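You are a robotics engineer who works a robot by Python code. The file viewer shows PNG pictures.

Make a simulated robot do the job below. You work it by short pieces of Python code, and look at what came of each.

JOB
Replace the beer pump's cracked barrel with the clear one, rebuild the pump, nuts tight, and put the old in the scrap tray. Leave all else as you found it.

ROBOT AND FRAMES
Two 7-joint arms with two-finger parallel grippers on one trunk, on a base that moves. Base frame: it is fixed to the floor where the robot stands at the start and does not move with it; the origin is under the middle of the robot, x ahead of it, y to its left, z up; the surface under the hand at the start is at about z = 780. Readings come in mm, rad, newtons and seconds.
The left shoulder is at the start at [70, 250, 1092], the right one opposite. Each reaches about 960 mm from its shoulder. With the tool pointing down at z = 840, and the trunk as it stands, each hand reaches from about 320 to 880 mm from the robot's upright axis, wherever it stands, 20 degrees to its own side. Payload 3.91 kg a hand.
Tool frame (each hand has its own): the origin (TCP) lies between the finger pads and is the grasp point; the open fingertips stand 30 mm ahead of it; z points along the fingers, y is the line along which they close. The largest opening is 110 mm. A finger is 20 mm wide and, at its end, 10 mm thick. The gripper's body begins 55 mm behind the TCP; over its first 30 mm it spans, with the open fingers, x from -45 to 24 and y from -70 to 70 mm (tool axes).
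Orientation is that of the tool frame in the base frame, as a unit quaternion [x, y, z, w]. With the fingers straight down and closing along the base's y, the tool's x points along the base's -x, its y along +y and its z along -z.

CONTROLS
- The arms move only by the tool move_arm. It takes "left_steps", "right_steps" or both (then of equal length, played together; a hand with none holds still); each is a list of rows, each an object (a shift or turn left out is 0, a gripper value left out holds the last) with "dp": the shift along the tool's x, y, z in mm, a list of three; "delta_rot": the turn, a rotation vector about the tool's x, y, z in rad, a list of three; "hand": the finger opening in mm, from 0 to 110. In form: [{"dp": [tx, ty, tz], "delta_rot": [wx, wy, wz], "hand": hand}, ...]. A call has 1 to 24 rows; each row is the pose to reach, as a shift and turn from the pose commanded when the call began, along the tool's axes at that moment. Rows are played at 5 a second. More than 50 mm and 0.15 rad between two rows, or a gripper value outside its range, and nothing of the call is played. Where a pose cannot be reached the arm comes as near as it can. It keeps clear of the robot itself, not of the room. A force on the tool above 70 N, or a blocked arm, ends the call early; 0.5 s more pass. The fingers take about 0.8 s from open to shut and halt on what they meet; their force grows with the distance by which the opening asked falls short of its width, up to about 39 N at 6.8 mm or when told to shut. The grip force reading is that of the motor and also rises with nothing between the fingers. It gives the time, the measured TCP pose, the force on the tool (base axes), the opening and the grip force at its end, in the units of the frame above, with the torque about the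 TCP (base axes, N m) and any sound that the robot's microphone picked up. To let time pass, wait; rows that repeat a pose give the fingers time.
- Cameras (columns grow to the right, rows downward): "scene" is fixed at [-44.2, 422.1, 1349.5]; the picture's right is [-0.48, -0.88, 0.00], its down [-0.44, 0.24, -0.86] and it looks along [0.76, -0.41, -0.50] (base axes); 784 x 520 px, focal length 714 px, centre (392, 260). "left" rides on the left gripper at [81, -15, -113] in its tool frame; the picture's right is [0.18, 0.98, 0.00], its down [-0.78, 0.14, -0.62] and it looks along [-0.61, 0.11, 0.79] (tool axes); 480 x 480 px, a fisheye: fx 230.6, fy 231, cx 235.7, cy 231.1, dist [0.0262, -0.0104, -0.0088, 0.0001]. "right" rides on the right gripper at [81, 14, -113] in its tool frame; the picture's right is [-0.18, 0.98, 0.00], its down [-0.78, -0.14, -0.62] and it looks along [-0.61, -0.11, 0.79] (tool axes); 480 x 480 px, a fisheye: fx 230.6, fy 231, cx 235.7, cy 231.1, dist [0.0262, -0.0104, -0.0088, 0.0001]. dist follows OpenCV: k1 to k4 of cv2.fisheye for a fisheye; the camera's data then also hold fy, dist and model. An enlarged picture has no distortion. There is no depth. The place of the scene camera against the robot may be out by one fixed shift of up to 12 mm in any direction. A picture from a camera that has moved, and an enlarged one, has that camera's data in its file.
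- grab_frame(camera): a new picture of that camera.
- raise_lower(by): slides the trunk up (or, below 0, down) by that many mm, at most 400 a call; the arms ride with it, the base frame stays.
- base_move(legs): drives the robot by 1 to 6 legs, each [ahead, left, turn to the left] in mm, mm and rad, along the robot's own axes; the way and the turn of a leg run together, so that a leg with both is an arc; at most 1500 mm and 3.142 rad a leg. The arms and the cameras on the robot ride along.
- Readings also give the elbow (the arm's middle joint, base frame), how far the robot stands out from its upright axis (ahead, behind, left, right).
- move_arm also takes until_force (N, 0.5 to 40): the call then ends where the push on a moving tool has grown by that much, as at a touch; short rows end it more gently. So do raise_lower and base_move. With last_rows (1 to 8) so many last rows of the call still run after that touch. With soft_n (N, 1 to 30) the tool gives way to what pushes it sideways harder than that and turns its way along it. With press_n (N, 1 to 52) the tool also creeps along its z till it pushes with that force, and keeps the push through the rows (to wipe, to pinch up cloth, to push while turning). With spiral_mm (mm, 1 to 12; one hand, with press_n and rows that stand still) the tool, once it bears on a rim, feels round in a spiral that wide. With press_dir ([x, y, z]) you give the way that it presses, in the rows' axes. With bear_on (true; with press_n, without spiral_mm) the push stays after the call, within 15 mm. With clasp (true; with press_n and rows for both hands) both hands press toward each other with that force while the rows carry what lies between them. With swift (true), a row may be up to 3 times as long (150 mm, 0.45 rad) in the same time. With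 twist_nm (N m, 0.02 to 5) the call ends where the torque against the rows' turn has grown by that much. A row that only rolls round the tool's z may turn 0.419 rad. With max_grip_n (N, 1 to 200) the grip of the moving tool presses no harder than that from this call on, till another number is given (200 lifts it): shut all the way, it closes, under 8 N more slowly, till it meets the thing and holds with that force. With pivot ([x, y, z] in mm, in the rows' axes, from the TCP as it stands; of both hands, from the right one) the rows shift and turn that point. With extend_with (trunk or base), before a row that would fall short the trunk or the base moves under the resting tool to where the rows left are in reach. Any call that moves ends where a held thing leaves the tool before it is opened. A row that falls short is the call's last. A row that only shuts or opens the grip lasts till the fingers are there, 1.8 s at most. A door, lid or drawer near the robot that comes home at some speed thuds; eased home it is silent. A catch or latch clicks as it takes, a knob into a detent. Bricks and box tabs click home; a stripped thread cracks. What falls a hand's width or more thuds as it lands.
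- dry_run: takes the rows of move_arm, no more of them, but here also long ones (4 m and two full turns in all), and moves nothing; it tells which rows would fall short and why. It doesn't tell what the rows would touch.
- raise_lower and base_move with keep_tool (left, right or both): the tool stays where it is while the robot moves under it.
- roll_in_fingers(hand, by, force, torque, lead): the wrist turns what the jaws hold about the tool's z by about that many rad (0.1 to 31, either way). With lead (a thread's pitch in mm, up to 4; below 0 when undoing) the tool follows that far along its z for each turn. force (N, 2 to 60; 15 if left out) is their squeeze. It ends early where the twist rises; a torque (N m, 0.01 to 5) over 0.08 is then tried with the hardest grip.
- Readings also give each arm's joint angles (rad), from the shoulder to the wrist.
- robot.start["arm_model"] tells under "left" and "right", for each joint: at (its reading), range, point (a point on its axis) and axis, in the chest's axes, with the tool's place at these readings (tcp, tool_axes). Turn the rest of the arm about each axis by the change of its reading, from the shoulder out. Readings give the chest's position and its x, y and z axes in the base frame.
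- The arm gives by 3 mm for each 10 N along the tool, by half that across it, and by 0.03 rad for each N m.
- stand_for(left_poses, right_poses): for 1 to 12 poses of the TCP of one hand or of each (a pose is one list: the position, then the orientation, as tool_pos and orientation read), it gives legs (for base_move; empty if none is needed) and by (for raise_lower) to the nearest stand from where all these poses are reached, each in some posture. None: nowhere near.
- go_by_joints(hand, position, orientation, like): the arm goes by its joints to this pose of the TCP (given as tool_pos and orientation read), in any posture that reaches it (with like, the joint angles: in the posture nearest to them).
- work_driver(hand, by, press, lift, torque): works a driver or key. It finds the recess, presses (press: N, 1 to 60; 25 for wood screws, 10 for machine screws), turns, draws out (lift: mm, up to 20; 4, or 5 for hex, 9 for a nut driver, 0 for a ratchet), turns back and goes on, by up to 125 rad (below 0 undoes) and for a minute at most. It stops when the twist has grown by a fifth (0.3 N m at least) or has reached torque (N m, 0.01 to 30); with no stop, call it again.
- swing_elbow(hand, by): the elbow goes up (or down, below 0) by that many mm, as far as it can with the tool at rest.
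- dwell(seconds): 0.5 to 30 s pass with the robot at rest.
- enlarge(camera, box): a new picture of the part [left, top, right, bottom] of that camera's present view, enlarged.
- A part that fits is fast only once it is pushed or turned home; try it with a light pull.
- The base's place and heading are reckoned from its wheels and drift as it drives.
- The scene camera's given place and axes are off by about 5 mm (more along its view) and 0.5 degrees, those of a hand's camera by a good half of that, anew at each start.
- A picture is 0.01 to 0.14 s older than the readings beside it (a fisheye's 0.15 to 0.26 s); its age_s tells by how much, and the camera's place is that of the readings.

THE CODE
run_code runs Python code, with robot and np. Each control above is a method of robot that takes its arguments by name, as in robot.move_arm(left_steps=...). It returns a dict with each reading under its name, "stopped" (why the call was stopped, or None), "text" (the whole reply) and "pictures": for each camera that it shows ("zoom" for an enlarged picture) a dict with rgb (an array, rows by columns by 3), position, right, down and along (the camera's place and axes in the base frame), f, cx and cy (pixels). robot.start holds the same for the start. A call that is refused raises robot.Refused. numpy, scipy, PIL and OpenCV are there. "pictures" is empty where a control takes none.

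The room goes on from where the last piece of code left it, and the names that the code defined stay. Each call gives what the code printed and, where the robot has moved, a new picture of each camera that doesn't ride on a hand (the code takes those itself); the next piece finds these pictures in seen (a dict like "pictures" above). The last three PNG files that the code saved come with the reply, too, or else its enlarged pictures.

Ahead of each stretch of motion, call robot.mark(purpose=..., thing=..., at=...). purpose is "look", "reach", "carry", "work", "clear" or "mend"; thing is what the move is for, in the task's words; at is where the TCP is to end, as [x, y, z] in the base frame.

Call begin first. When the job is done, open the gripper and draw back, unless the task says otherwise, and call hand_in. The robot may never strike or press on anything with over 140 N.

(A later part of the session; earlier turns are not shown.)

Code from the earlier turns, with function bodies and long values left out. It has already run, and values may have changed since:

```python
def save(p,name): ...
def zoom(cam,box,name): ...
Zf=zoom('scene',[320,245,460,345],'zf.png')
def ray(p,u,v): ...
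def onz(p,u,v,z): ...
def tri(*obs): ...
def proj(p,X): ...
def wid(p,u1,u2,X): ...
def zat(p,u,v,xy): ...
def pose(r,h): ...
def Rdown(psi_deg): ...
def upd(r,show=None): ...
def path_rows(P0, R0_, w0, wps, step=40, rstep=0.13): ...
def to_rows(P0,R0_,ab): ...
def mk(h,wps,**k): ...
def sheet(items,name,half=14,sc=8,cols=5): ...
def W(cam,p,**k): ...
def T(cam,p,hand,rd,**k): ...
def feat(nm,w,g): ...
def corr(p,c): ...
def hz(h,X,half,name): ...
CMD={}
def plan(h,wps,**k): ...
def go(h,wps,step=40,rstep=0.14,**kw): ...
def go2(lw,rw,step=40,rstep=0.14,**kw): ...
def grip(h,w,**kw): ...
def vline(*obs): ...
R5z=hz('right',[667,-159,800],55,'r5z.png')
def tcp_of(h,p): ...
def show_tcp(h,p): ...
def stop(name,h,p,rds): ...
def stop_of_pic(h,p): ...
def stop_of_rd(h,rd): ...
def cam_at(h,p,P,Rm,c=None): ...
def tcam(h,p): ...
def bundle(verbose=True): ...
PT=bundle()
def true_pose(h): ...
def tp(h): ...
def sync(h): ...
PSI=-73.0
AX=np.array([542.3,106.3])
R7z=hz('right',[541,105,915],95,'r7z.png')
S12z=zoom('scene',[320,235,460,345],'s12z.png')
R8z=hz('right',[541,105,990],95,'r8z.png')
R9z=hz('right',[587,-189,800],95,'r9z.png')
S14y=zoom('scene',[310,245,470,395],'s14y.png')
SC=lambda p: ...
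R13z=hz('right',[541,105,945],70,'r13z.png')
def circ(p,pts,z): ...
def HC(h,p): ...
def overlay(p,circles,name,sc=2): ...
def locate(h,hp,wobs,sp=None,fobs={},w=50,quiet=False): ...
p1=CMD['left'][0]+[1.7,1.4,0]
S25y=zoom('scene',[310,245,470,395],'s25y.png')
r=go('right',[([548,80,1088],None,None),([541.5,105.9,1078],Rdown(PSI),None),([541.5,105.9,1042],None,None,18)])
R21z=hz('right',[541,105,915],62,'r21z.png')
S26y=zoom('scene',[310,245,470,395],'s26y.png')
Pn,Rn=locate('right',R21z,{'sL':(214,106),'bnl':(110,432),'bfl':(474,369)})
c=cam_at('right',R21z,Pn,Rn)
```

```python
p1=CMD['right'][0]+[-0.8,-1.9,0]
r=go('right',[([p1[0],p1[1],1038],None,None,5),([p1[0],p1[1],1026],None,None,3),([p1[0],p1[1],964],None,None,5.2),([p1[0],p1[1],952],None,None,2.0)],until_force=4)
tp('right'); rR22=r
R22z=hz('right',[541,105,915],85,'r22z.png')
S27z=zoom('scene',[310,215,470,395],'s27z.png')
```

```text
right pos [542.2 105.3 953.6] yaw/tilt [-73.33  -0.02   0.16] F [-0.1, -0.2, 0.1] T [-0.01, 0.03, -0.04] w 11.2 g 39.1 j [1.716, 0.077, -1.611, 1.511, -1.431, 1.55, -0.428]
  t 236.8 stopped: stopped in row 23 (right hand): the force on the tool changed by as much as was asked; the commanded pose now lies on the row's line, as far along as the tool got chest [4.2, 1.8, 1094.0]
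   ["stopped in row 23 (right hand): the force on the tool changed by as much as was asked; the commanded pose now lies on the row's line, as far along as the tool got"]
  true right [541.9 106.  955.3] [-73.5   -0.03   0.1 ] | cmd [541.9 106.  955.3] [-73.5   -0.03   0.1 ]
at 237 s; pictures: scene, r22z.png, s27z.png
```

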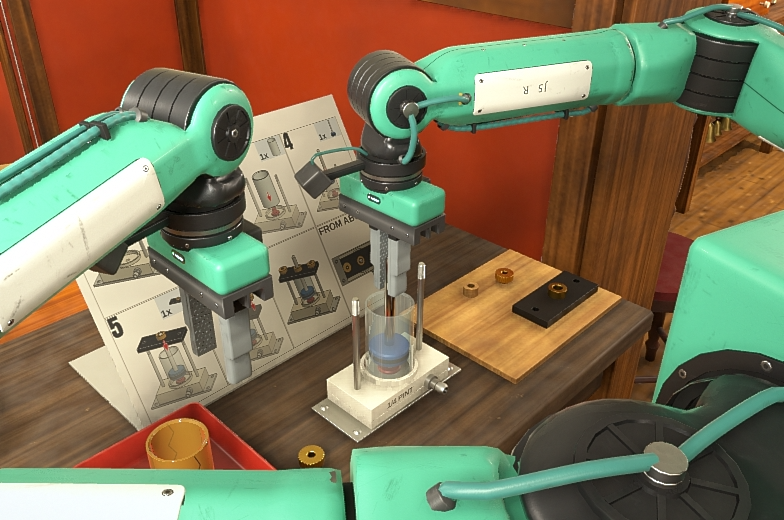

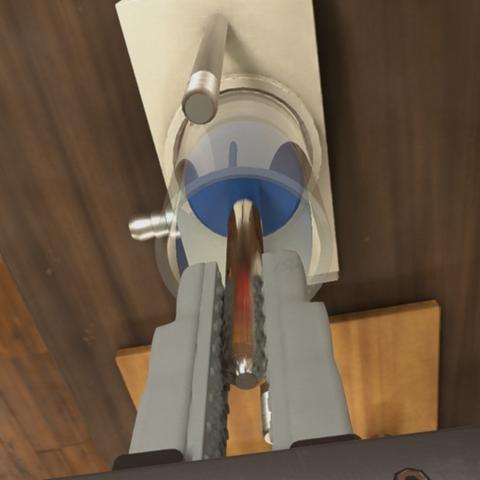

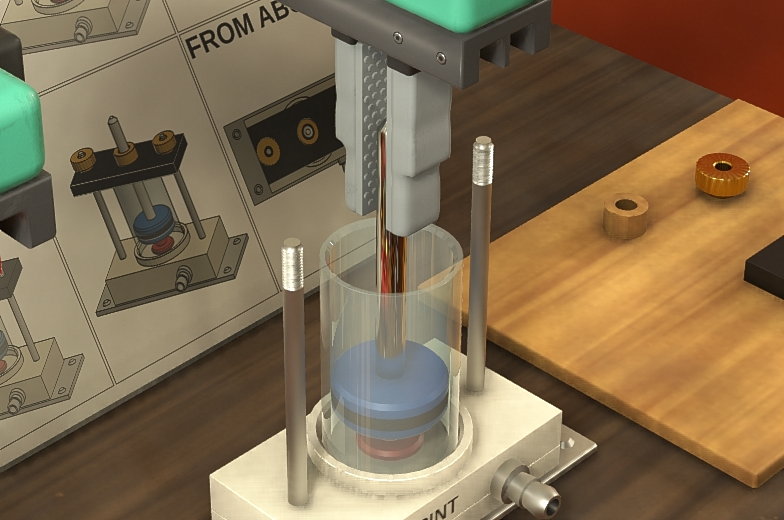

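```python
robot.mark(purpose='clear',thing='piston',at=[542,106,1005])
r=grip('right',34)
robot.mark(purpose='reach',thing='top plate',at=[587,-187,822])
r=go('right',[([542,105,1003],None,None,25),([562,20,1005],Rdown(-72.9),74),([582,-150,935],None,None),([587,-187,870],None,None),([587,-187.2,845],None,None,14)])
tp('right'); rR23=r
R23z=hz('right',[587,-189,800],85,'r23z.png')
S28y=zoom('scene',[310,245,470,395],'s28y.png')
print(proj(SC(S28y),PT['rod']))
```

```text
right pos [541.1 103.8 954.8] yaw/tilt [-73.33  -0.18   0.14] F [0.3, 1.0, -0.8] T [0.01, -0.02, -0.02] w 34.2 g 0.0 j [1.716, 0.077, -1.611, 1.513, -1.431, 1.55, -0.429]
  t 237.4 stopped: None chest [4.3, 1.7, 1094.0]
   mean F [-0.24, 0.08, 0.37]
right pos [ 588.9 -189.1  844.3] yaw/tilt [-72.85  -0.25   0.04] F [0.1, 0.7, 0.9] T [0.03, 0.01, 0.02] w 74.0 g 0.1 j [1.56, 0.717, -1.696, 1.765, -1.613, 1.442, -0.819]
  t 240.6 stopped: None chest [4.1, -0.2, 1090.9]
  true right [ 589.4 -189.1  845.3] [-72.93  -0.27   0.05] | cmd [ 587.  -187.2  845. ] [-72.9   0.    0. ]
[[391.43476001  39.31622856]]
at 241 s; pictures: scene, r23z.png, s28y.png
```

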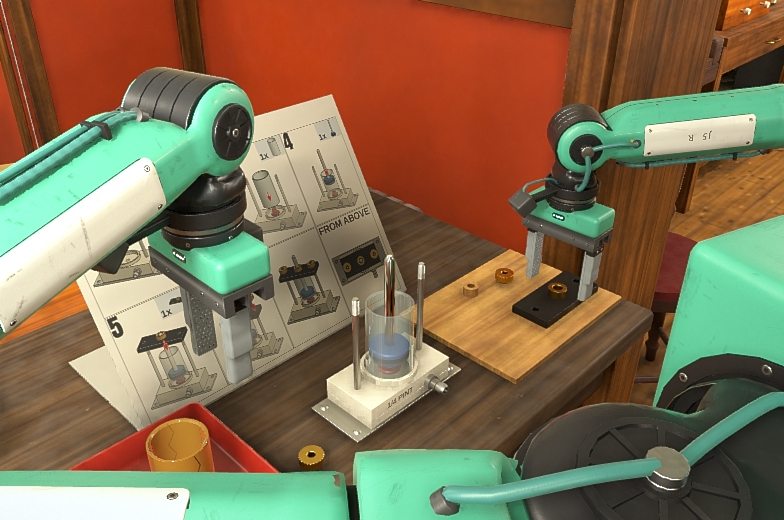

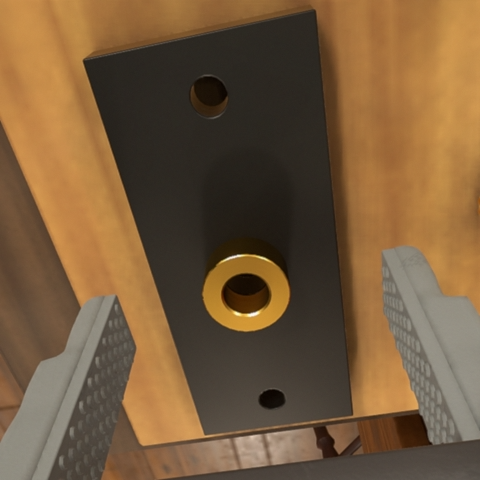

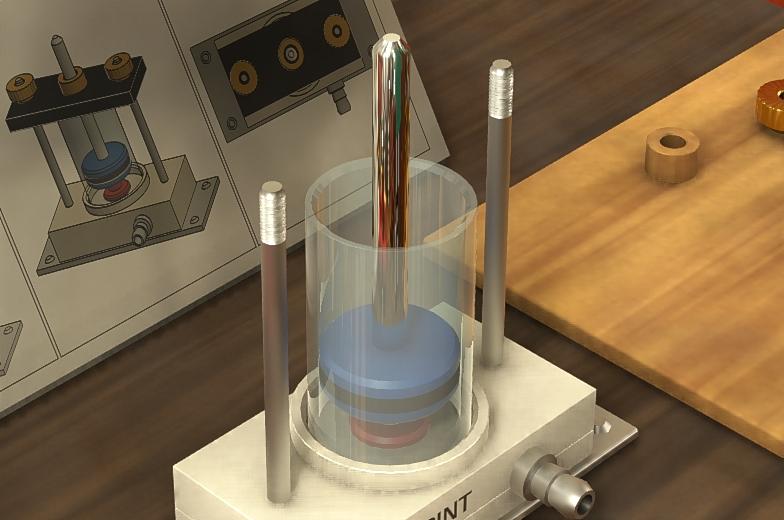

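```python
print('bush centre in tool',onz(tcam('right',R23z),246.5,293,845-814),'before',onz(tcam('right',R9z),243,285,821.6-814))
p1=CMD['right'][0]+[-1.8,1.5,0]
r=go('right',[([p1[0],p1[1],822],None,70)],step=12)
r=grip('right',0); tp('right')
R24z=hz('right',[587,-189,800],95,'r24z.png')
robot.mark(purpose='carry',thing='top plate',at=[542,106,938])
off=np.array([-1.2,0.8,0])
r=go('right',[([p1[0],p1[1],850],None,None,14),([575,-120,975],None,None),([560,-10,1018],Rdown(PSI),None),(np.array([*AX,1018])+off,None,None),(np.array([*AX,1006])+off,None,None)])
tp('right'); rR25=r
R25z=hz('right',[541,105,985],95,'r25z.png')
S29z=zoom('scene',[300,180,480,350],'s29z.png')
```

```text
bush centre in tool [ 2.36863434 -0.97226739 31.        ] before [-0.30277508  0.25510854  7.6       ]
right pos [ 587.1 -186.5  821.6] yaw/tilt [-72.85  -0.32  -0.05] F [0.2, 0.3, -0.3] T [-0.01, -0.02, -0.04] w 70.3 g 0.1 j [1.518, 0.709, -1.709, 1.759, -1.651, 1.408, -0.81]
  t 241.4 stopped: None chest [4.3, 0.7, 1094.2]
right pos [ 586.8 -188.3  821.8] yaw/tilt [-72.85  -0.16  -0.02] F [-0.4, -1.0, 0.2] T [-0.03, -0.03, -0.02] w 57.7 g 38.9 j [1.518, 0.712, -1.709, 1.759, -1.649, 1.408, -0.812]
  t 242.6 stopped: None chest [4.2, 0.7, 1094.3]
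   mean F [-0.15, 0.05, 0.25]
  true right [ 586.9 -187.7  821.7] [-72.89  -0.29   0.02] | cmd [ 585.2 -185.7  822. ] [-72.9   0.    0. ]
right pos [ 541.9  105.3 1005.2] yaw/tilt [-72.91  -0.09   0.07] F [0.1, 0.4, -1.5] T [0.03, -0.04, 0.0] w 57.7 g 38.8 j [1.784, 0.07, -1.564, 1.487, -1.367, 1.607, -0.449]
  t 245.6 stopped: None chest [4.5, 1.6, 1094.0]
  true right [ 542.1  106.4 1005. ] [-72.89  -0.14   0.01] | cmd [ 541.1  107.1 1006. ] [-73.   0.   0.]
at 246 s; pictures: scene, r24z.png, r25z.png, s29z.png
```

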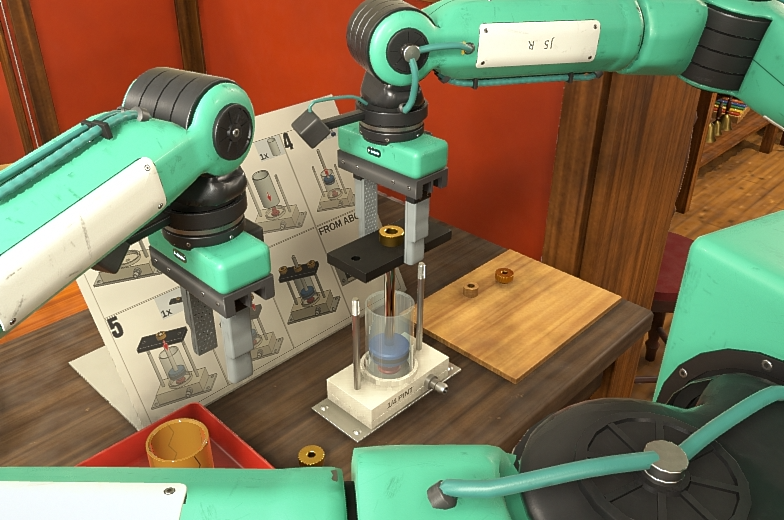

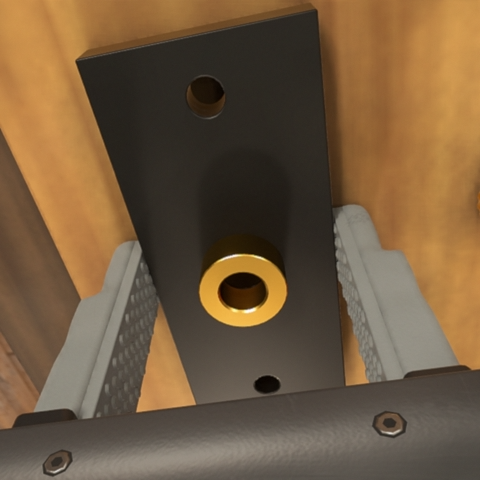

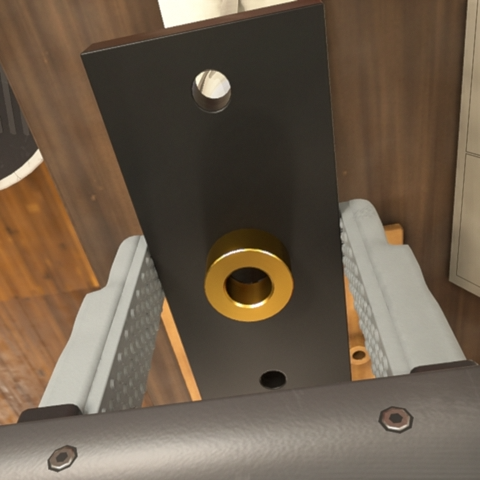

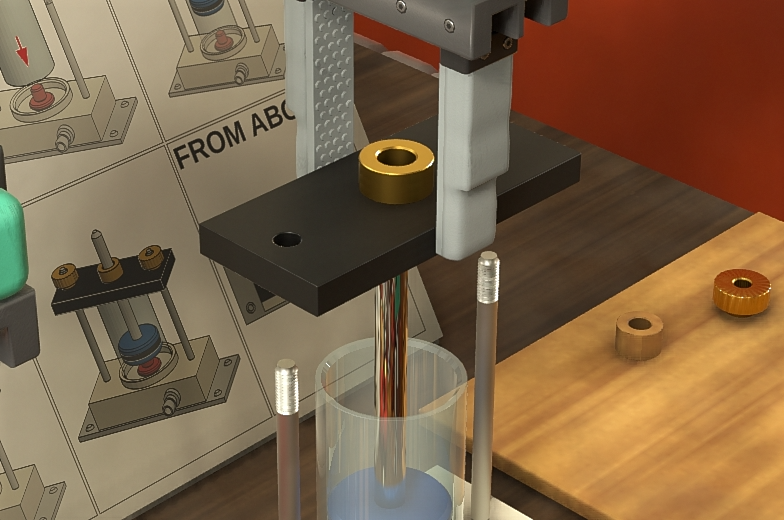

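```python
R25y=hz('right',[518,182,788],45,'r25y.png')
S29y=zoom('scene',[320,150,460,290],'s29y.png')
print(proj(HC('right',R25y),[PT['b1'],PT['b2']]))
print([onz(SC(S29z),u,v,z).round(1) for u,v,z in [(396.5,157,997),(286.5,240,984.5),(200,226,984.5),(319,286,984.5),(581,154,984.5)]])
print([onz(SC(Zf),u,v,z).round(1) for u,v,z in [(391.5,211,929.8),(72,329,917.3),(264,442,917.3),(692,194,917.3)]])
```

```text
[[327.26522579 274.94453137]
 [178.42646129 311.2104693 ]]
[array([541.8, 105. , 997. ]), array([527.8, 154.3, 984.5]), array([549.9, 175.9, 984.5]), array([496.5, 158.1, 984.5]), array([533.7,  34.1, 984.5])]
[array([542. , 106.4, 929.8]), array([550.2, 177.1, 917.3]), array([496. , 160. , 917.3]), array([534.5,  35.2, 917.3])]
at 246 s; pictures: r25y.png, s29y.png
```

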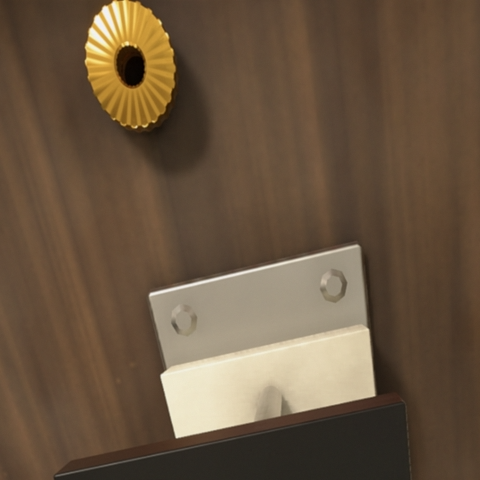

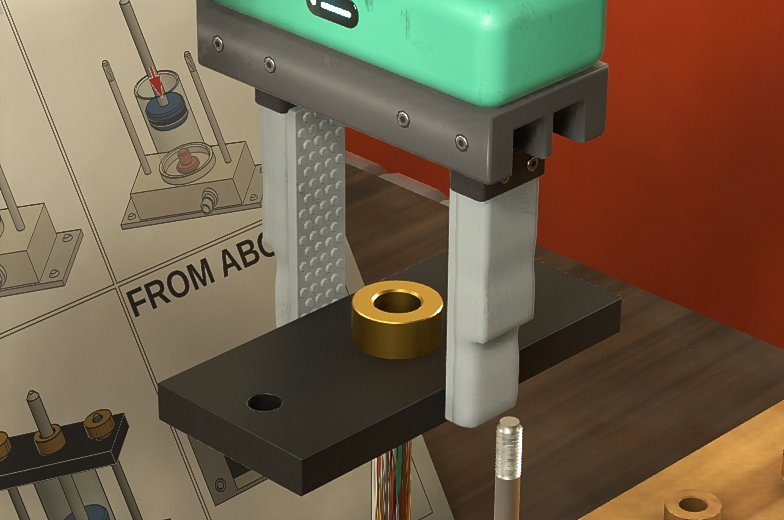

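```python
Pa,Ra_=locate('right',R13z,{'sL':(211,118),'bnl':(121,397),'bfl':(421,344)})
ca=cam_at('right',R13z,Pa,Ra_); print(proj(ca,[PT['b2'],PT['b1']]),'seen (152,18)')
print('b2 via R13',onz(ca,152,18,788),'block corners',onz(ca,136,63,814),onz(ca,293,26,814))
cb=cam_at('right',R21z,*locate('right',R21z,{'sL':(214,106),'bnl':(110,432),'bfl':(474,369)})); print('block corner via R21',onz(cb,122,28,814))
Pb,Rb_=locate('right',R25y,{},S29y,{'s2p':(218,44),'s1p':(270,64),'s1m':(403,119),'s2m':(462,142)})
cc=cam_at('right',R25y,Pb,Rb_); print('now: b2',onz(cc,184,321,788),'block corners',onz(cc,160,376,814),onz(cc,370,328,814))
cd=cam_at('right',R25z,Pb,Rb_); print('bush on board',onz(cd,358,355,803.4),PT['bush'],'bfl',onz(cd,402,226,788.5),PT['bfl'])
print('bush in tool',onz(tcam('right',R25z),249.5,284.5,7.6),'before',onz(tcam('right',R8z),251.5,287.5,7.6))
Pc,Rc_=locate('right',R7z,{'sL':(203,121.5)},S12z,{'s1m':(395,39),'s2m':(465,73)})
```

```text
located [ 541.58  107.62 1072.11] [-73.44  -0.22   0.14] res [ 0.3  0.6  1.3 -1.8 -1.  -0.6]
[[151.04837304  15.88556533]
 [263.38790024 -12.9093839 ]] seen (152,18)
b2 via R13 [492.73589671 173.19011237 788.        ] block corners [488.25489465 156.62147343 814.        ] [559.03335921 178.23953616 814.        ]
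located [ 542.95  107.77 1039.79] [-73.4   -0.17   0.25] res [-0.   0.   0.2 -0.8 -0.7  0.4]
block corner via R21 [488.3172711  156.95628608 814.        ]
located [ 541.87  105.45 1005.03] [-72.9   -0.14   0.01] res [-0.2 -0.4 -0.5  0.5  0.5 -0.4 -0.1  0.2]
now: b2 [494.0684464 170.3536198 788.       ] block corners [488.98270237 155.11322598 814.        ] [559.9379782  177.21749869 814.        ]
bush on board [662.61802805 -96.6484053  803.4       ] [662.49899797 -92.54426292 803.37385466] bfl [667.8161054   21.77424844 788.5       ] [667.62855944  22.14784882 788.46679375]
bush in tool [-0.08866351  0.47049385  7.6       ] before [-0.16914553  0.22303255  7.6       ]
located [542.84 107.36 937.86] [-72.9   -0.05   0.12] res [ 0.3  0.1 -0.3 -0.   0.3 -0.2]
at 246 s; pictures: none, as the robot has not moved
```

```python
p1=CMD['right'][0]+[0.3,1.1,0]
r=go('right',[([p1[0],p1[1],1002],None,None,5),([p1[0],p1[1],973],None,None,3)],until_force=4)
tp('right'); rR26=r
R26z=hz('right',[541,105,952],95,'r26z.png')
S30z=zoom('scene',[320,220,460,330],'s30z.png')
```

```text
right pos [540.9 106.9 972.2] yaw/tilt [-72.91  -0.09   0.07] F [-0.2, -0.3, -0.9] T [-0.02, 0.02, 0.0] w 57.7 g 39.3 j [1.742, 0.072, -1.597, 1.504, -1.407, 1.567, -0.44]
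  t 248.1 stopped: None chest [4.8, 0.7, 1094.1]
  true right [541.8 106.9 971.5] [-72.82   0.05   0.01] | cmd [541.4 108.2 973. ] [-73.   0.   0.]
at 248 s; pictures: scene, r26z.png, s30z.png
```

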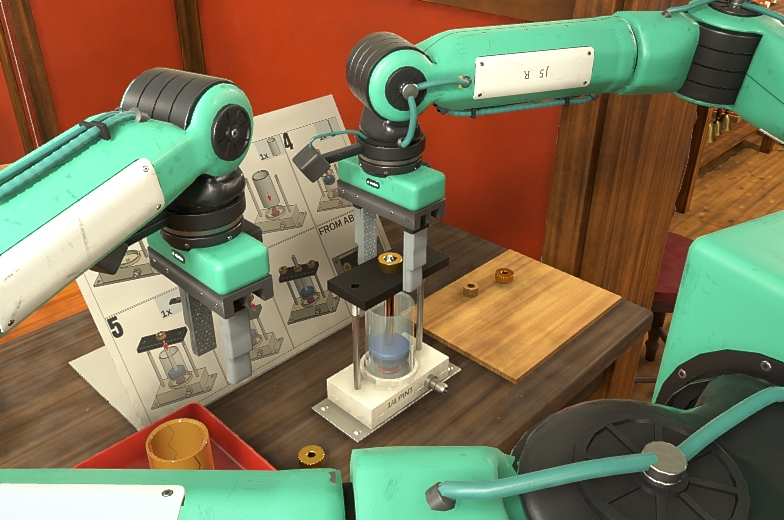

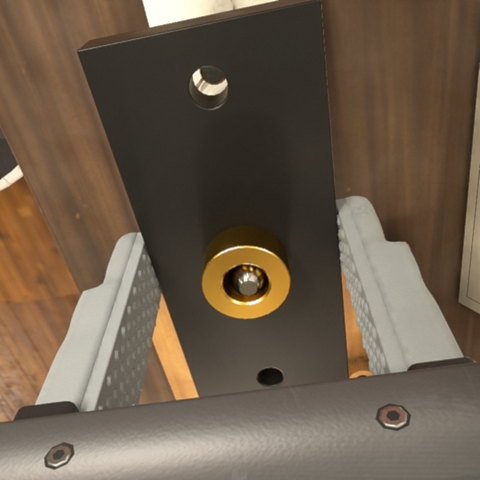

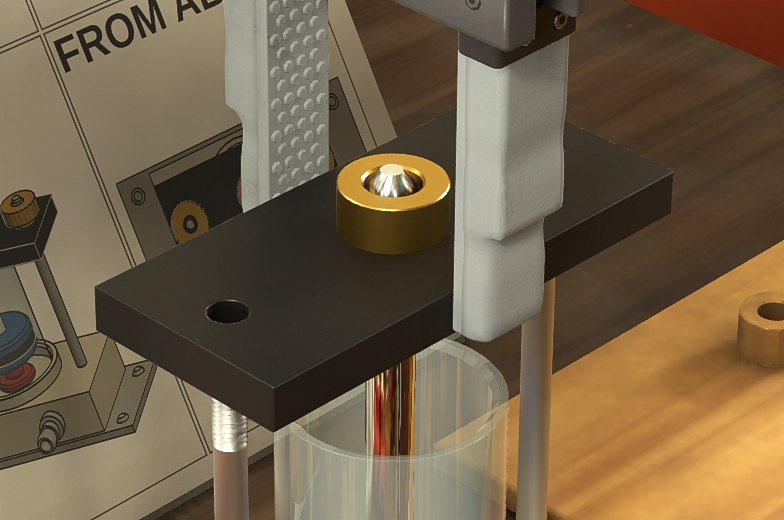

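```python
p1=CMD['right'][0]+[0.3,0.1,0]
r=go('right',[([p1[0],p1[1],933],None,None,2.2)],until_force=5)
tp('right'); rR27=r
R27z=hz('right',[541,105,915],95,'r27z.png')
S31z=zoom('scene',[320,235,460,345],'s31z.png')
```

```text
right pos [541.9 107.4 937.3] yaw/tilt [-72.91  -0.16  -0.02] F [-0.4, 0.7, -1.0] T [-0.04, 0.04, -0.02] w 57.7 g 38.9 j [1.696, 0.068, -1.63, 1.508, -1.447, 1.529, -0.436]
  t 252.4 stopped: stopped in row 19 (right hand): the force on the tool changed by as much as was asked; the commanded pose now lies on the row's line, as far along as the tool got chest [4.5, 0.7, 1094.0]
   ["stopped in row 19 (right hand): the force on the tool changed by as much as was asked; the commanded pose now lies on the row's line, as far along as the tool got"]
  true right [542.5 107.6 939.2] [-72.92  -0.2   -0.02] | cmd [542.5 107.6 939.2] [-72.92  -0.2   -0.02]
at 252 s; pictures: scene, r27z.png, s31z.png
```

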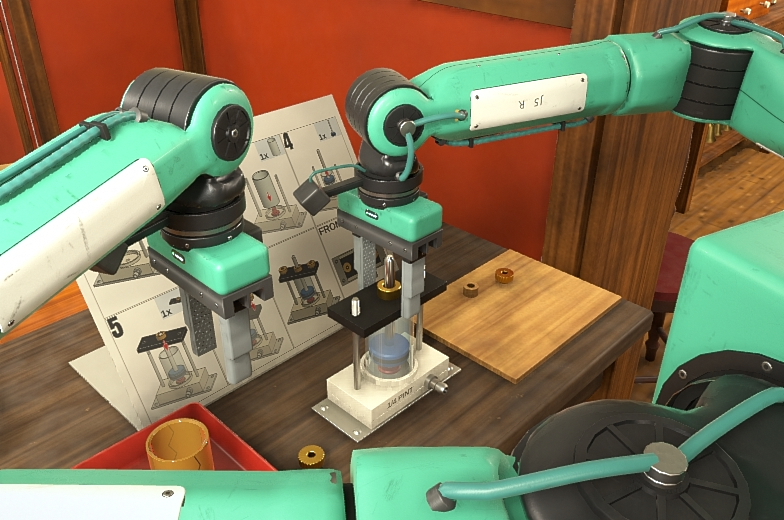

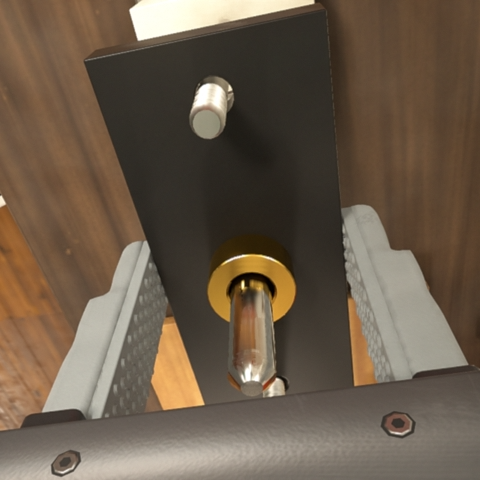

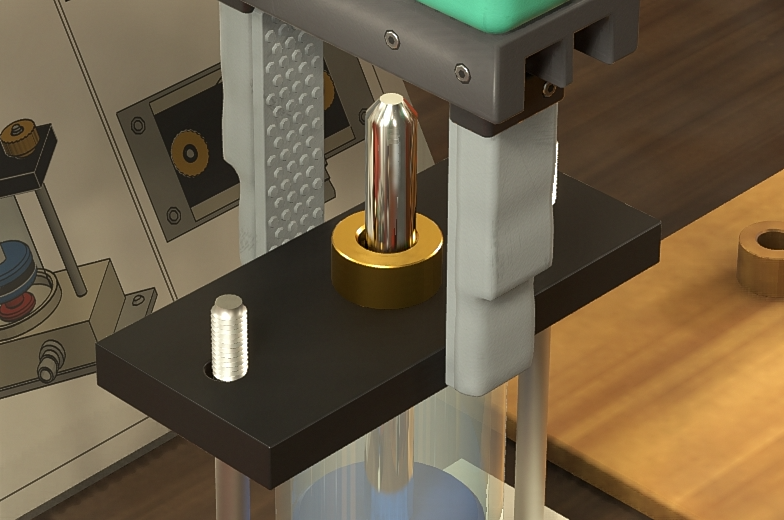

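```python
robot.mark(purpose='clear',thing='top plate',at=[545,100,1000])
r=grip('right',76)
robot.mark(purpose='reach',thing='right nut',at=[667,-157,824])
r=go('right',[([543,106,975],None,None,19),([560,50,1005],None,None),([630,-90,950],Rdown(-72.7),44),([666,-153,875],None,None),([667.3,-156.6,848],None,None,14)])
tp('right'); rR28=r
R28z=hz('right',[667,-157,806],50,'r28z.png')
S32z=zoom('scene',[460,200,570,290],'s32z.png')
S32y=zoom('scene',[320,245,460,345],'s32y.png')
```

```text
right pos [542.  107.2 937.4] yaw/tilt [-72.85  -0.39  -0.14] F [-0.2, 0.5, -0.4] T [0.01, 0.01, 0.01] w 75.6 g 0.1 j [1.696, 0.068, -1.63, 1.508, -1.447, 1.531, -0.436]
  t 253.1 stopped: None chest [4.7, 0.8, 1094.1]
   mean F [-0.38, -0.02, -0.14]
right pos [ 667.2 -157.   844.3] yaw/tilt [-72.85  -0.23  -0.12] F [-0.1, -0.6, 0.7] T [-0.01, 0.03, -0.01] w 43.8 g 0.1 j [1.567, 0.534, -1.71, 1.452, -1.562, 1.428, -0.951]
  t 256.4 stopped: None chest [4.5, -0.6, 1093.7]
  true right [ 667.2 -156.7  845. ] [-72.94  -0.08   0.03] | cmd [ 667.3 -156.6  848. ] [-72.7   0.    0. ]
at 256 s; pictures: scene, r28z.png, s32z.png, s32y.png
```

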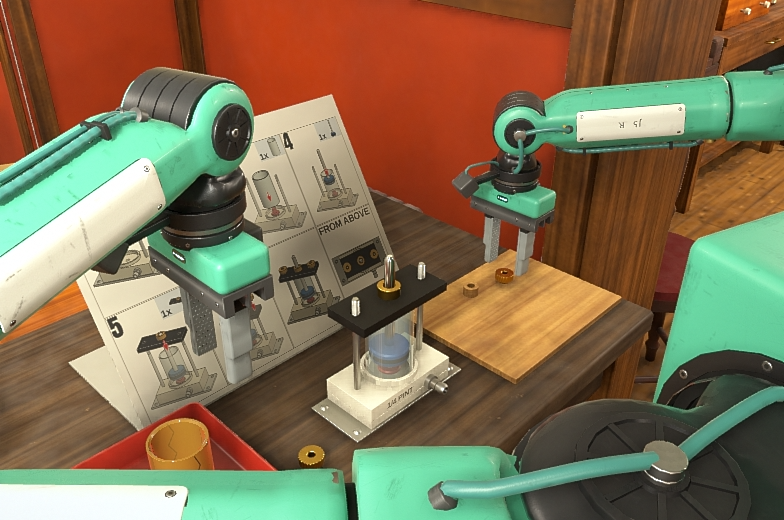

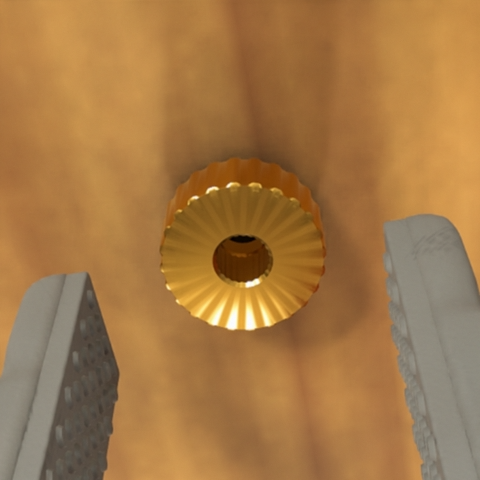

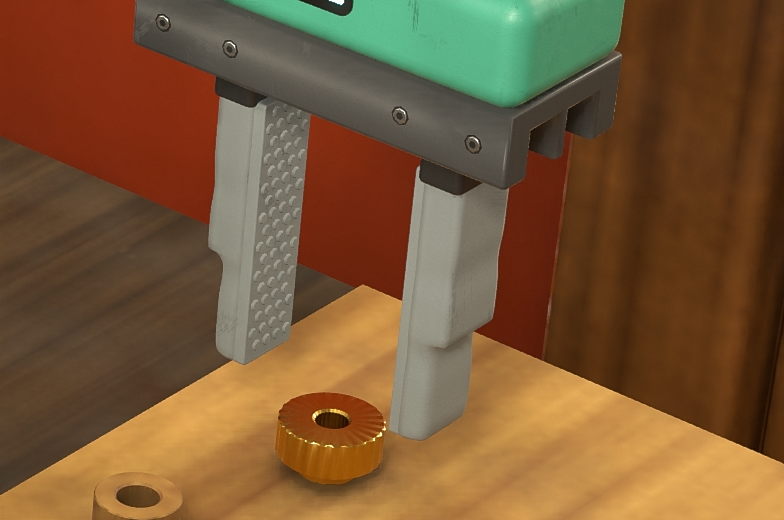

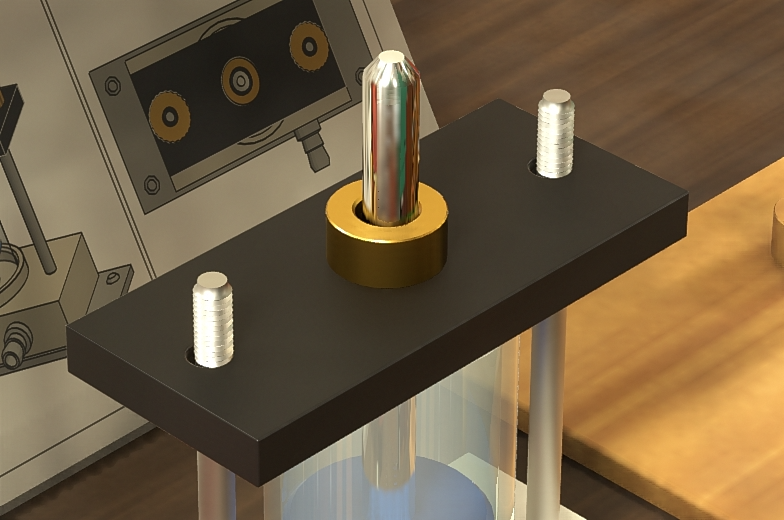

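```python
d=onz(tcam('right',R28z),243,260,39.3); print('nut in tool',d,'at set-down',onz(tcam('right',R5z),246,273,19))
p1=CMD['right'][0]+CMD['right'][1].apply([d[0],d[1],0])
r=go('right',[([p1[0],p1[1],826.5],None,38)],step=11)
r=grip('right',0); tp('right')
R29z=hz('right',[667,-157,800],55,'r29z.png')
robot.mark(purpose='carry',thing='right nut',at=[557,57,958])
r=go('right',[([p1[0],p1[1],850],None,None,12),([625,-75,950],None,None),([575,22,990],Rdown(PSI),None),([557.3,57,988],None,None),([557.3,57,977],None,None)])
tp('right'); rR30=r
R30z=hz('right',[557,57,945],65,'r30z.png')
S33z=zoom('scene',[365,200,480,300],'s33z.png')
```

```text
nut in tool [ 1.89865751  0.21333259 39.3       ] at set-down [ 0.86145354  0.47884505 19.        ]
right pos [ 667.1 -156.3  823.4] yaw/tilt [-72.91   0.14   0.18] F [-0.2, -0.1, 0.8] T [0.01, -0.03, 0.02] w 37.6 g 0.0 j [1.536, 0.531, -1.719, 1.445, -1.583, 1.396, -0.951]
  t 257.2 stopped: None chest [4.5, -0.5, 1093.7]
right pos [ 667.2 -156.2  823.5] yaw/tilt [-72.91   0.04   0.25] F [-0.4, -0.3, -0.6] T [-0.01, -0.01, 0.0] w 25.5 g 38.8 j [1.536, 0.529, -1.719, 1.445, -1.581, 1.396, -0.951]
  t 258.0 stopped: None chest [4.4, -0.5, 1093.7]
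   mean F [-0.17, 0.0, 0.04]
  true right [ 667.4 -154.9  824.8] [-72.81   0.12   0.14] | cmd [ 666.9 -154.7  826.5] [-72.7   0.    0. ]
right pos [555.   54.1 973.6] yaw/tilt [-72.91   0.14   0.18] F [-0.6, 0.2, -0.9] T [0.04, 0.0, -0.03] w 25.5 g 38.5 j [1.737, 0.194, -1.59, 1.578, -1.414, 1.578, -0.487]
  t 260.5 stopped: None chest [3.8, 0.6, 1095.7]
  true right [555.   55.1 975.3] [-72.89   0.2    0.11] | cmd [557.3  57.  977. ] [-73.   0.   0.]
at 261 s; pictures: scene, r29z.png, r30z.png, s33z.png
```

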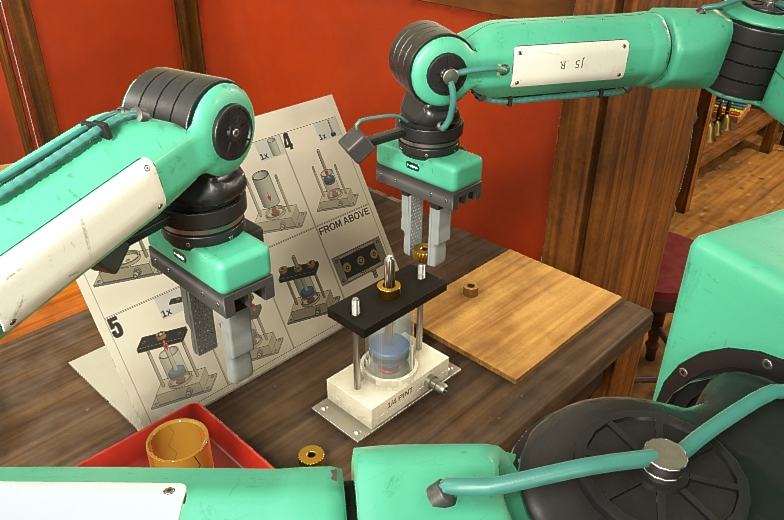

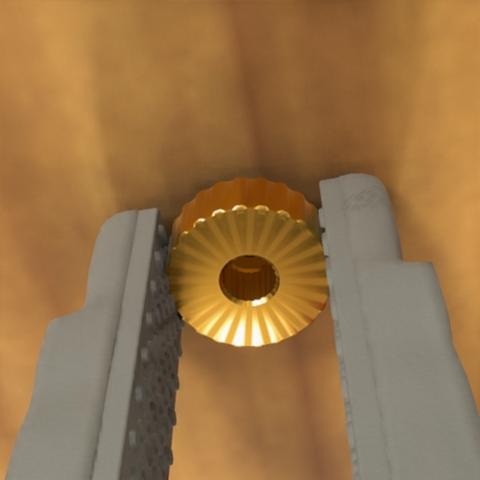

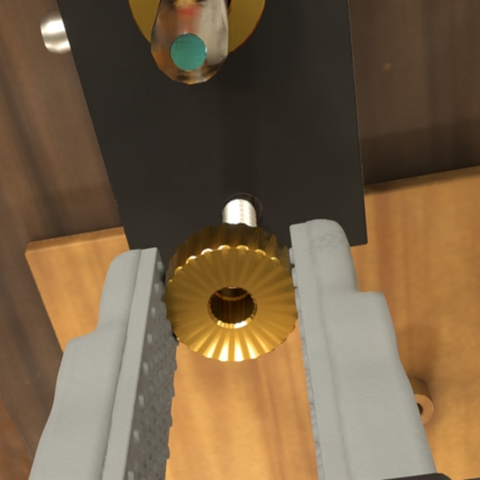

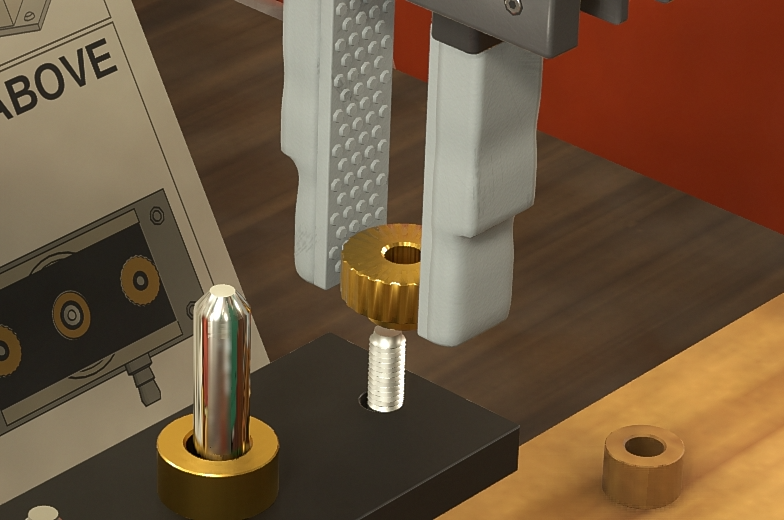

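```python
Pn,Rn=locate('right',R30z,{'rod':(188,51),'bnl':(25,250)},S33z,{'s2m':(513,5)})
c=cam_at('right',R30z,Pn,Rn)
X=tri((c,232.5,307),(SC(S33z),402.5,252.5)); print('nut top',X,'in tool',Rn.inv().apply(X[0]-Pn))
print('stud foot by hand cam',onz(c,240,213,917.3),'stud in scene',proj(SC(S33z),[PT['sR'],PT['sR']+[0,0,20]]))
```

```text
located [554.64  55.7  975.23] [-72.8    0.22   0.21] res [ 1.  -2.8  1.5  1.1 -2.5  0.6]
nut top (array([554.9,  55.4, 956.6]), [0.2, 0.2]) in tool [-0.43480339  0.08737743 18.63020158]
stud foot by hand cam [556.91910865  56.74163198 917.3       ] stud in scene [[386.629168   332.07253146]
 [389.2753572  252.54113626]]
at 261 s; pictures: none, as the robot has not moved
```

```python
p1=CMD['right'][0]+[2.3,1.7,0]
r=go('right',[([p1[0],p1[1],976],None,None,5),([p1[0],p1[1],955],None,None,1.8)],until_force=4)
tp('right'); rR31=r
R31z=hz('right',[557,57,938],65,'r31z.png')
S34z=zoom('scene',[365,200,480,300],'s34z.png')
```

```text
right pos [558.6  58.4 969.6] yaw/tilt [-72.91   0.04   0.25] F [0.5, 0.9, -0.5] T [0.02, -0.01, 0.02] w 25.5 g 38.7 j [1.728, 0.183, -1.593, 1.559, -1.421, 1.573, -0.496]
  t 262.2 stopped: stopped in row 6 (right hand): the force on the tool changed by as much as was asked; the commanded pose now lies on the row's line, as far along as the tool got chest [5.0, 1.6, 1094.7]
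   ["stopped in row 6 (right hand): the force on the tool changed by as much as was asked; the commanded pose now lies on the row's line, as far along as the tool got"]
  true right [559.4  58.7 970.1] [-72.87   0.14   0.13] | cmd [559.4  58.7 970.1] [-72.87   0.14   0.13]
at 262 s; pictures: scene, r31z.png, s34z.png
```

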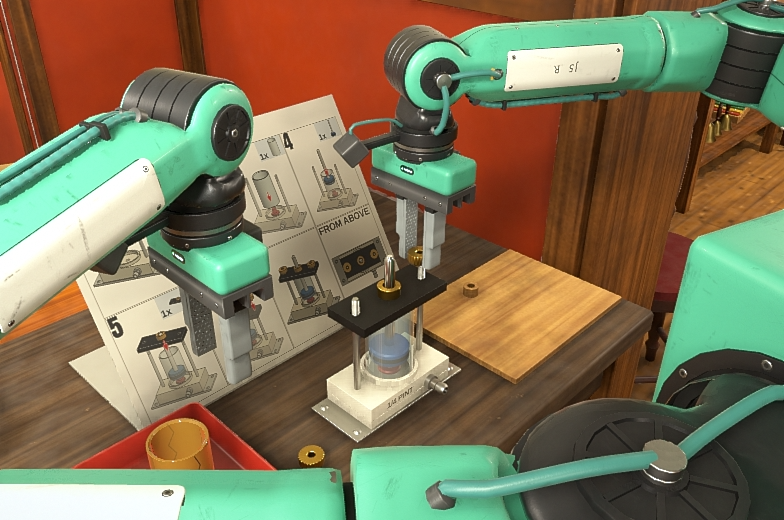

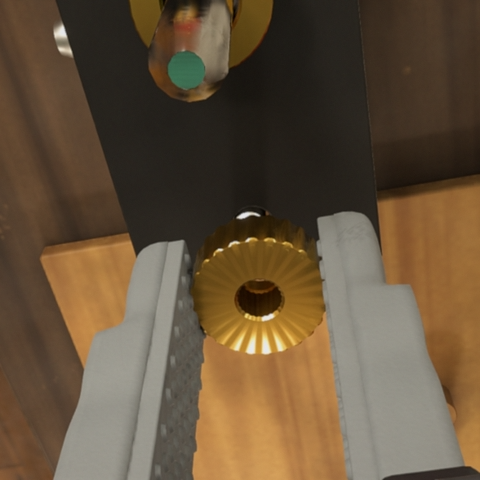

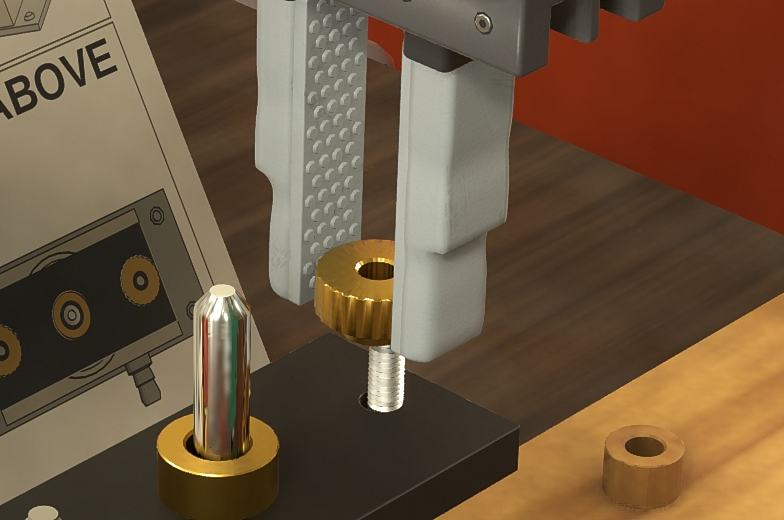

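```python
Pn,Rn=locate('right',R31z,{'rod':(186,70),'bnl':(41,254)},S34z,{'s2m':(483,22)})
c=cam_at('right',R31z,Pn,Rn)
X=tri((c,260,300),(SC(S34z),376,268)); print('nut top',X,'in tool',Rn.inv().apply(X[0]-Pn))
d=PT['sR']-X[0]; d[2]=1.5; print(d)
robot.mark(purpose='mend',thing='right nut',at=[557,57,958])
p1=CMD['right'][0]+d
r=go('right',[(p1,None,None,1.6)])
tp('right')
R32z=hz('right',[557,57,938],65,'r32z.png')
S35z=zoom('scene',[365,200,480,300],'s35z.png')
```

```text
located [558.67  59.17 970.75] [-72.82   0.13   0.17] res [-0.4 -0.5  1.1  0.3 -0.3  0.3]
nut top (array([559. ,  59. , 951.9]), [0.2, 0.2]) in tool [-0.30200253  0.2114833  18.8490732 ]
[-1.72706832 -1.97999609  1.5       ]
right pos [557.2  55.  972.1] yaw/tilt [-72.91   0.04   0.25] F [0.4, 0.3, 0.0] T [0.03, 0.02, -0.01] w 25.5 g 39.1 j [1.731, 0.19, -1.592, 1.571, -1.419, 1.574, -0.49]
  t 262.9 stopped: None chest [5.0, 1.5, 1094.8]
  true right [556.   57.2 971.8] [-72.88   0.18   0.2 ] | cmd [557.6  56.7 971.6] [-72.87   0.14   0.13]
at 263 s; pictures: scene, r32z.png, s35z.png
```

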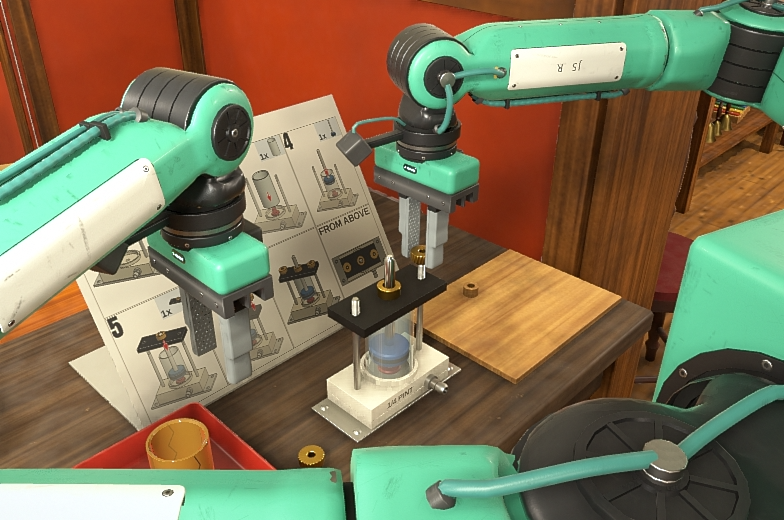

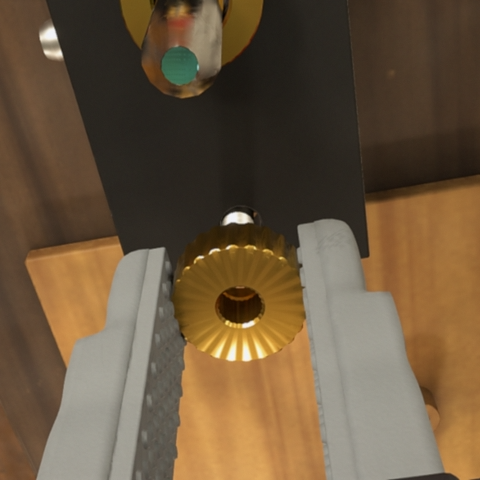

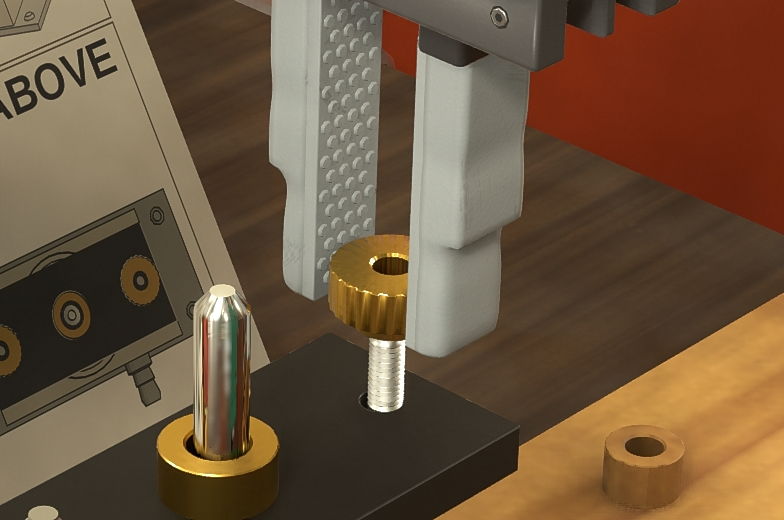

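```python
robot.mark(purpose='carry',thing='right nut',at=[557,57,958])
p1=CMD['right'][0]
r=go('right',[([p1[0],p1[1],953],None,None,1.6)],until_force=5)
tp('right'); rR33=r
R33z=hz('right',[557,57,938],55,'r33z.png')
S36z=zoom('scene',[365,200,480,300],'s36z.png')
```

```text
right pos [556.9  55.8 956.7] yaw/tilt [-72.91   0.16   0.02] F [-0.7, -0.1, -0.2] T [-0.02, 0.07, 0.02] w 25.5 g 38.9 j [1.71, 0.188, -1.606, 1.571, -1.436, 1.559, -0.49]
  t 265.9 stopped: stopped in row 12 (right hand): the force on the tool changed by as much as was asked; the commanded pose now lies on the row's line, as far along as the tool got chest [4.7, 1.4, 1094.7]
   ["stopped in row 12 (right hand): the force on the tool changed by as much as was asked; the commanded pose now lies on the row's line, as far along as the tool got"]
  true right [556.1  56.8 957.5] [-72.86   0.15  -0.05] | cmd [556.1  56.8 957.5] [-72.86   0.15  -0.05]
at 266 s; pictures: scene, r33z.png, s36z.png
```

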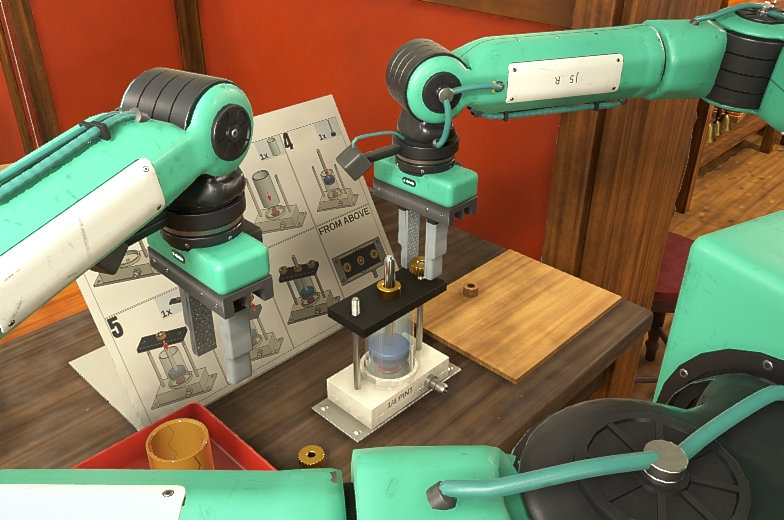

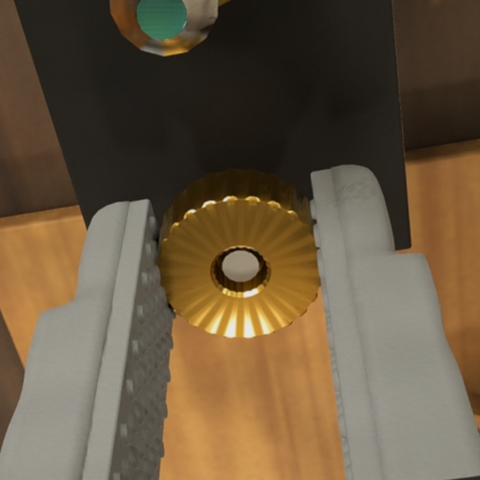

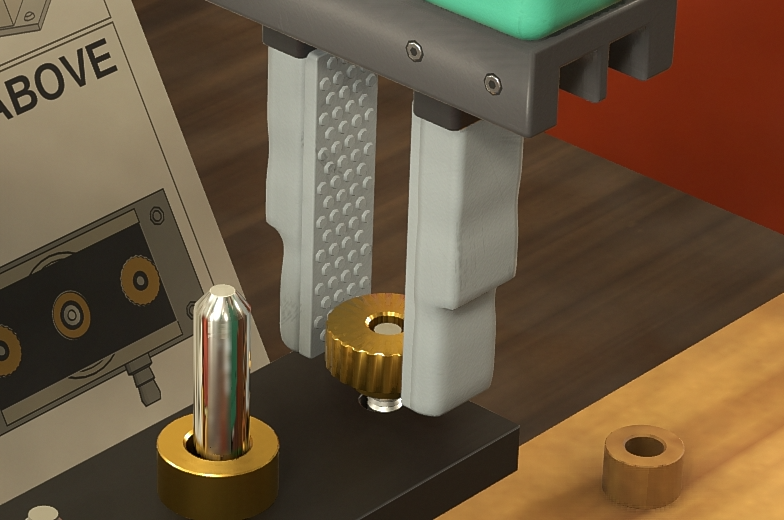

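```python
robot.mark(purpose='work',thing='right nut',at=[557,57,951])
r=upd(robot.roll_in_fingers(hand='right',by=31,force=20,torque=0.3,lead=1.25),['right']); print(r['text'].split('chest axes')[1])
sync('right'); tp('right'); rR34=r
R34z=hz('right',[557,57,930],55,'r34z.png')
S37z=zoom('scene',[370,215,480,305],'s37z.png')
S37y=zoom('scene',[320,245,460,345],'s37y.png')
```

```text
right pos [557.   56.1 950.1] yaw/tilt [106.35   1.15   0.  ] F [1.1, -1.0, -0.2] T [0.02, 0.02, -0.04] w 40.6 g 0.1 j [1.614, 0.18, -1.503, 1.567, -1.539, 1.662, 2.676]
  t 324.6 stopped: None chest [5.1, 1.7, 1094.8]
: [[1.0, 0.0001, -0.0039], [-0.0001, 1.0, -0.0016], [0.0039, 0.0016, 1.0]]
fingers rolled: 28.274
strokes: 10
  true right [557.4  56.5 951.7] [106.39   1.17  -0.07] | cmd [557.4  56.5 951.7] [106.39   1.17  -0.07]
at 325 s; pictures: scene, r34z.png, s37z.png, s37y.png
```

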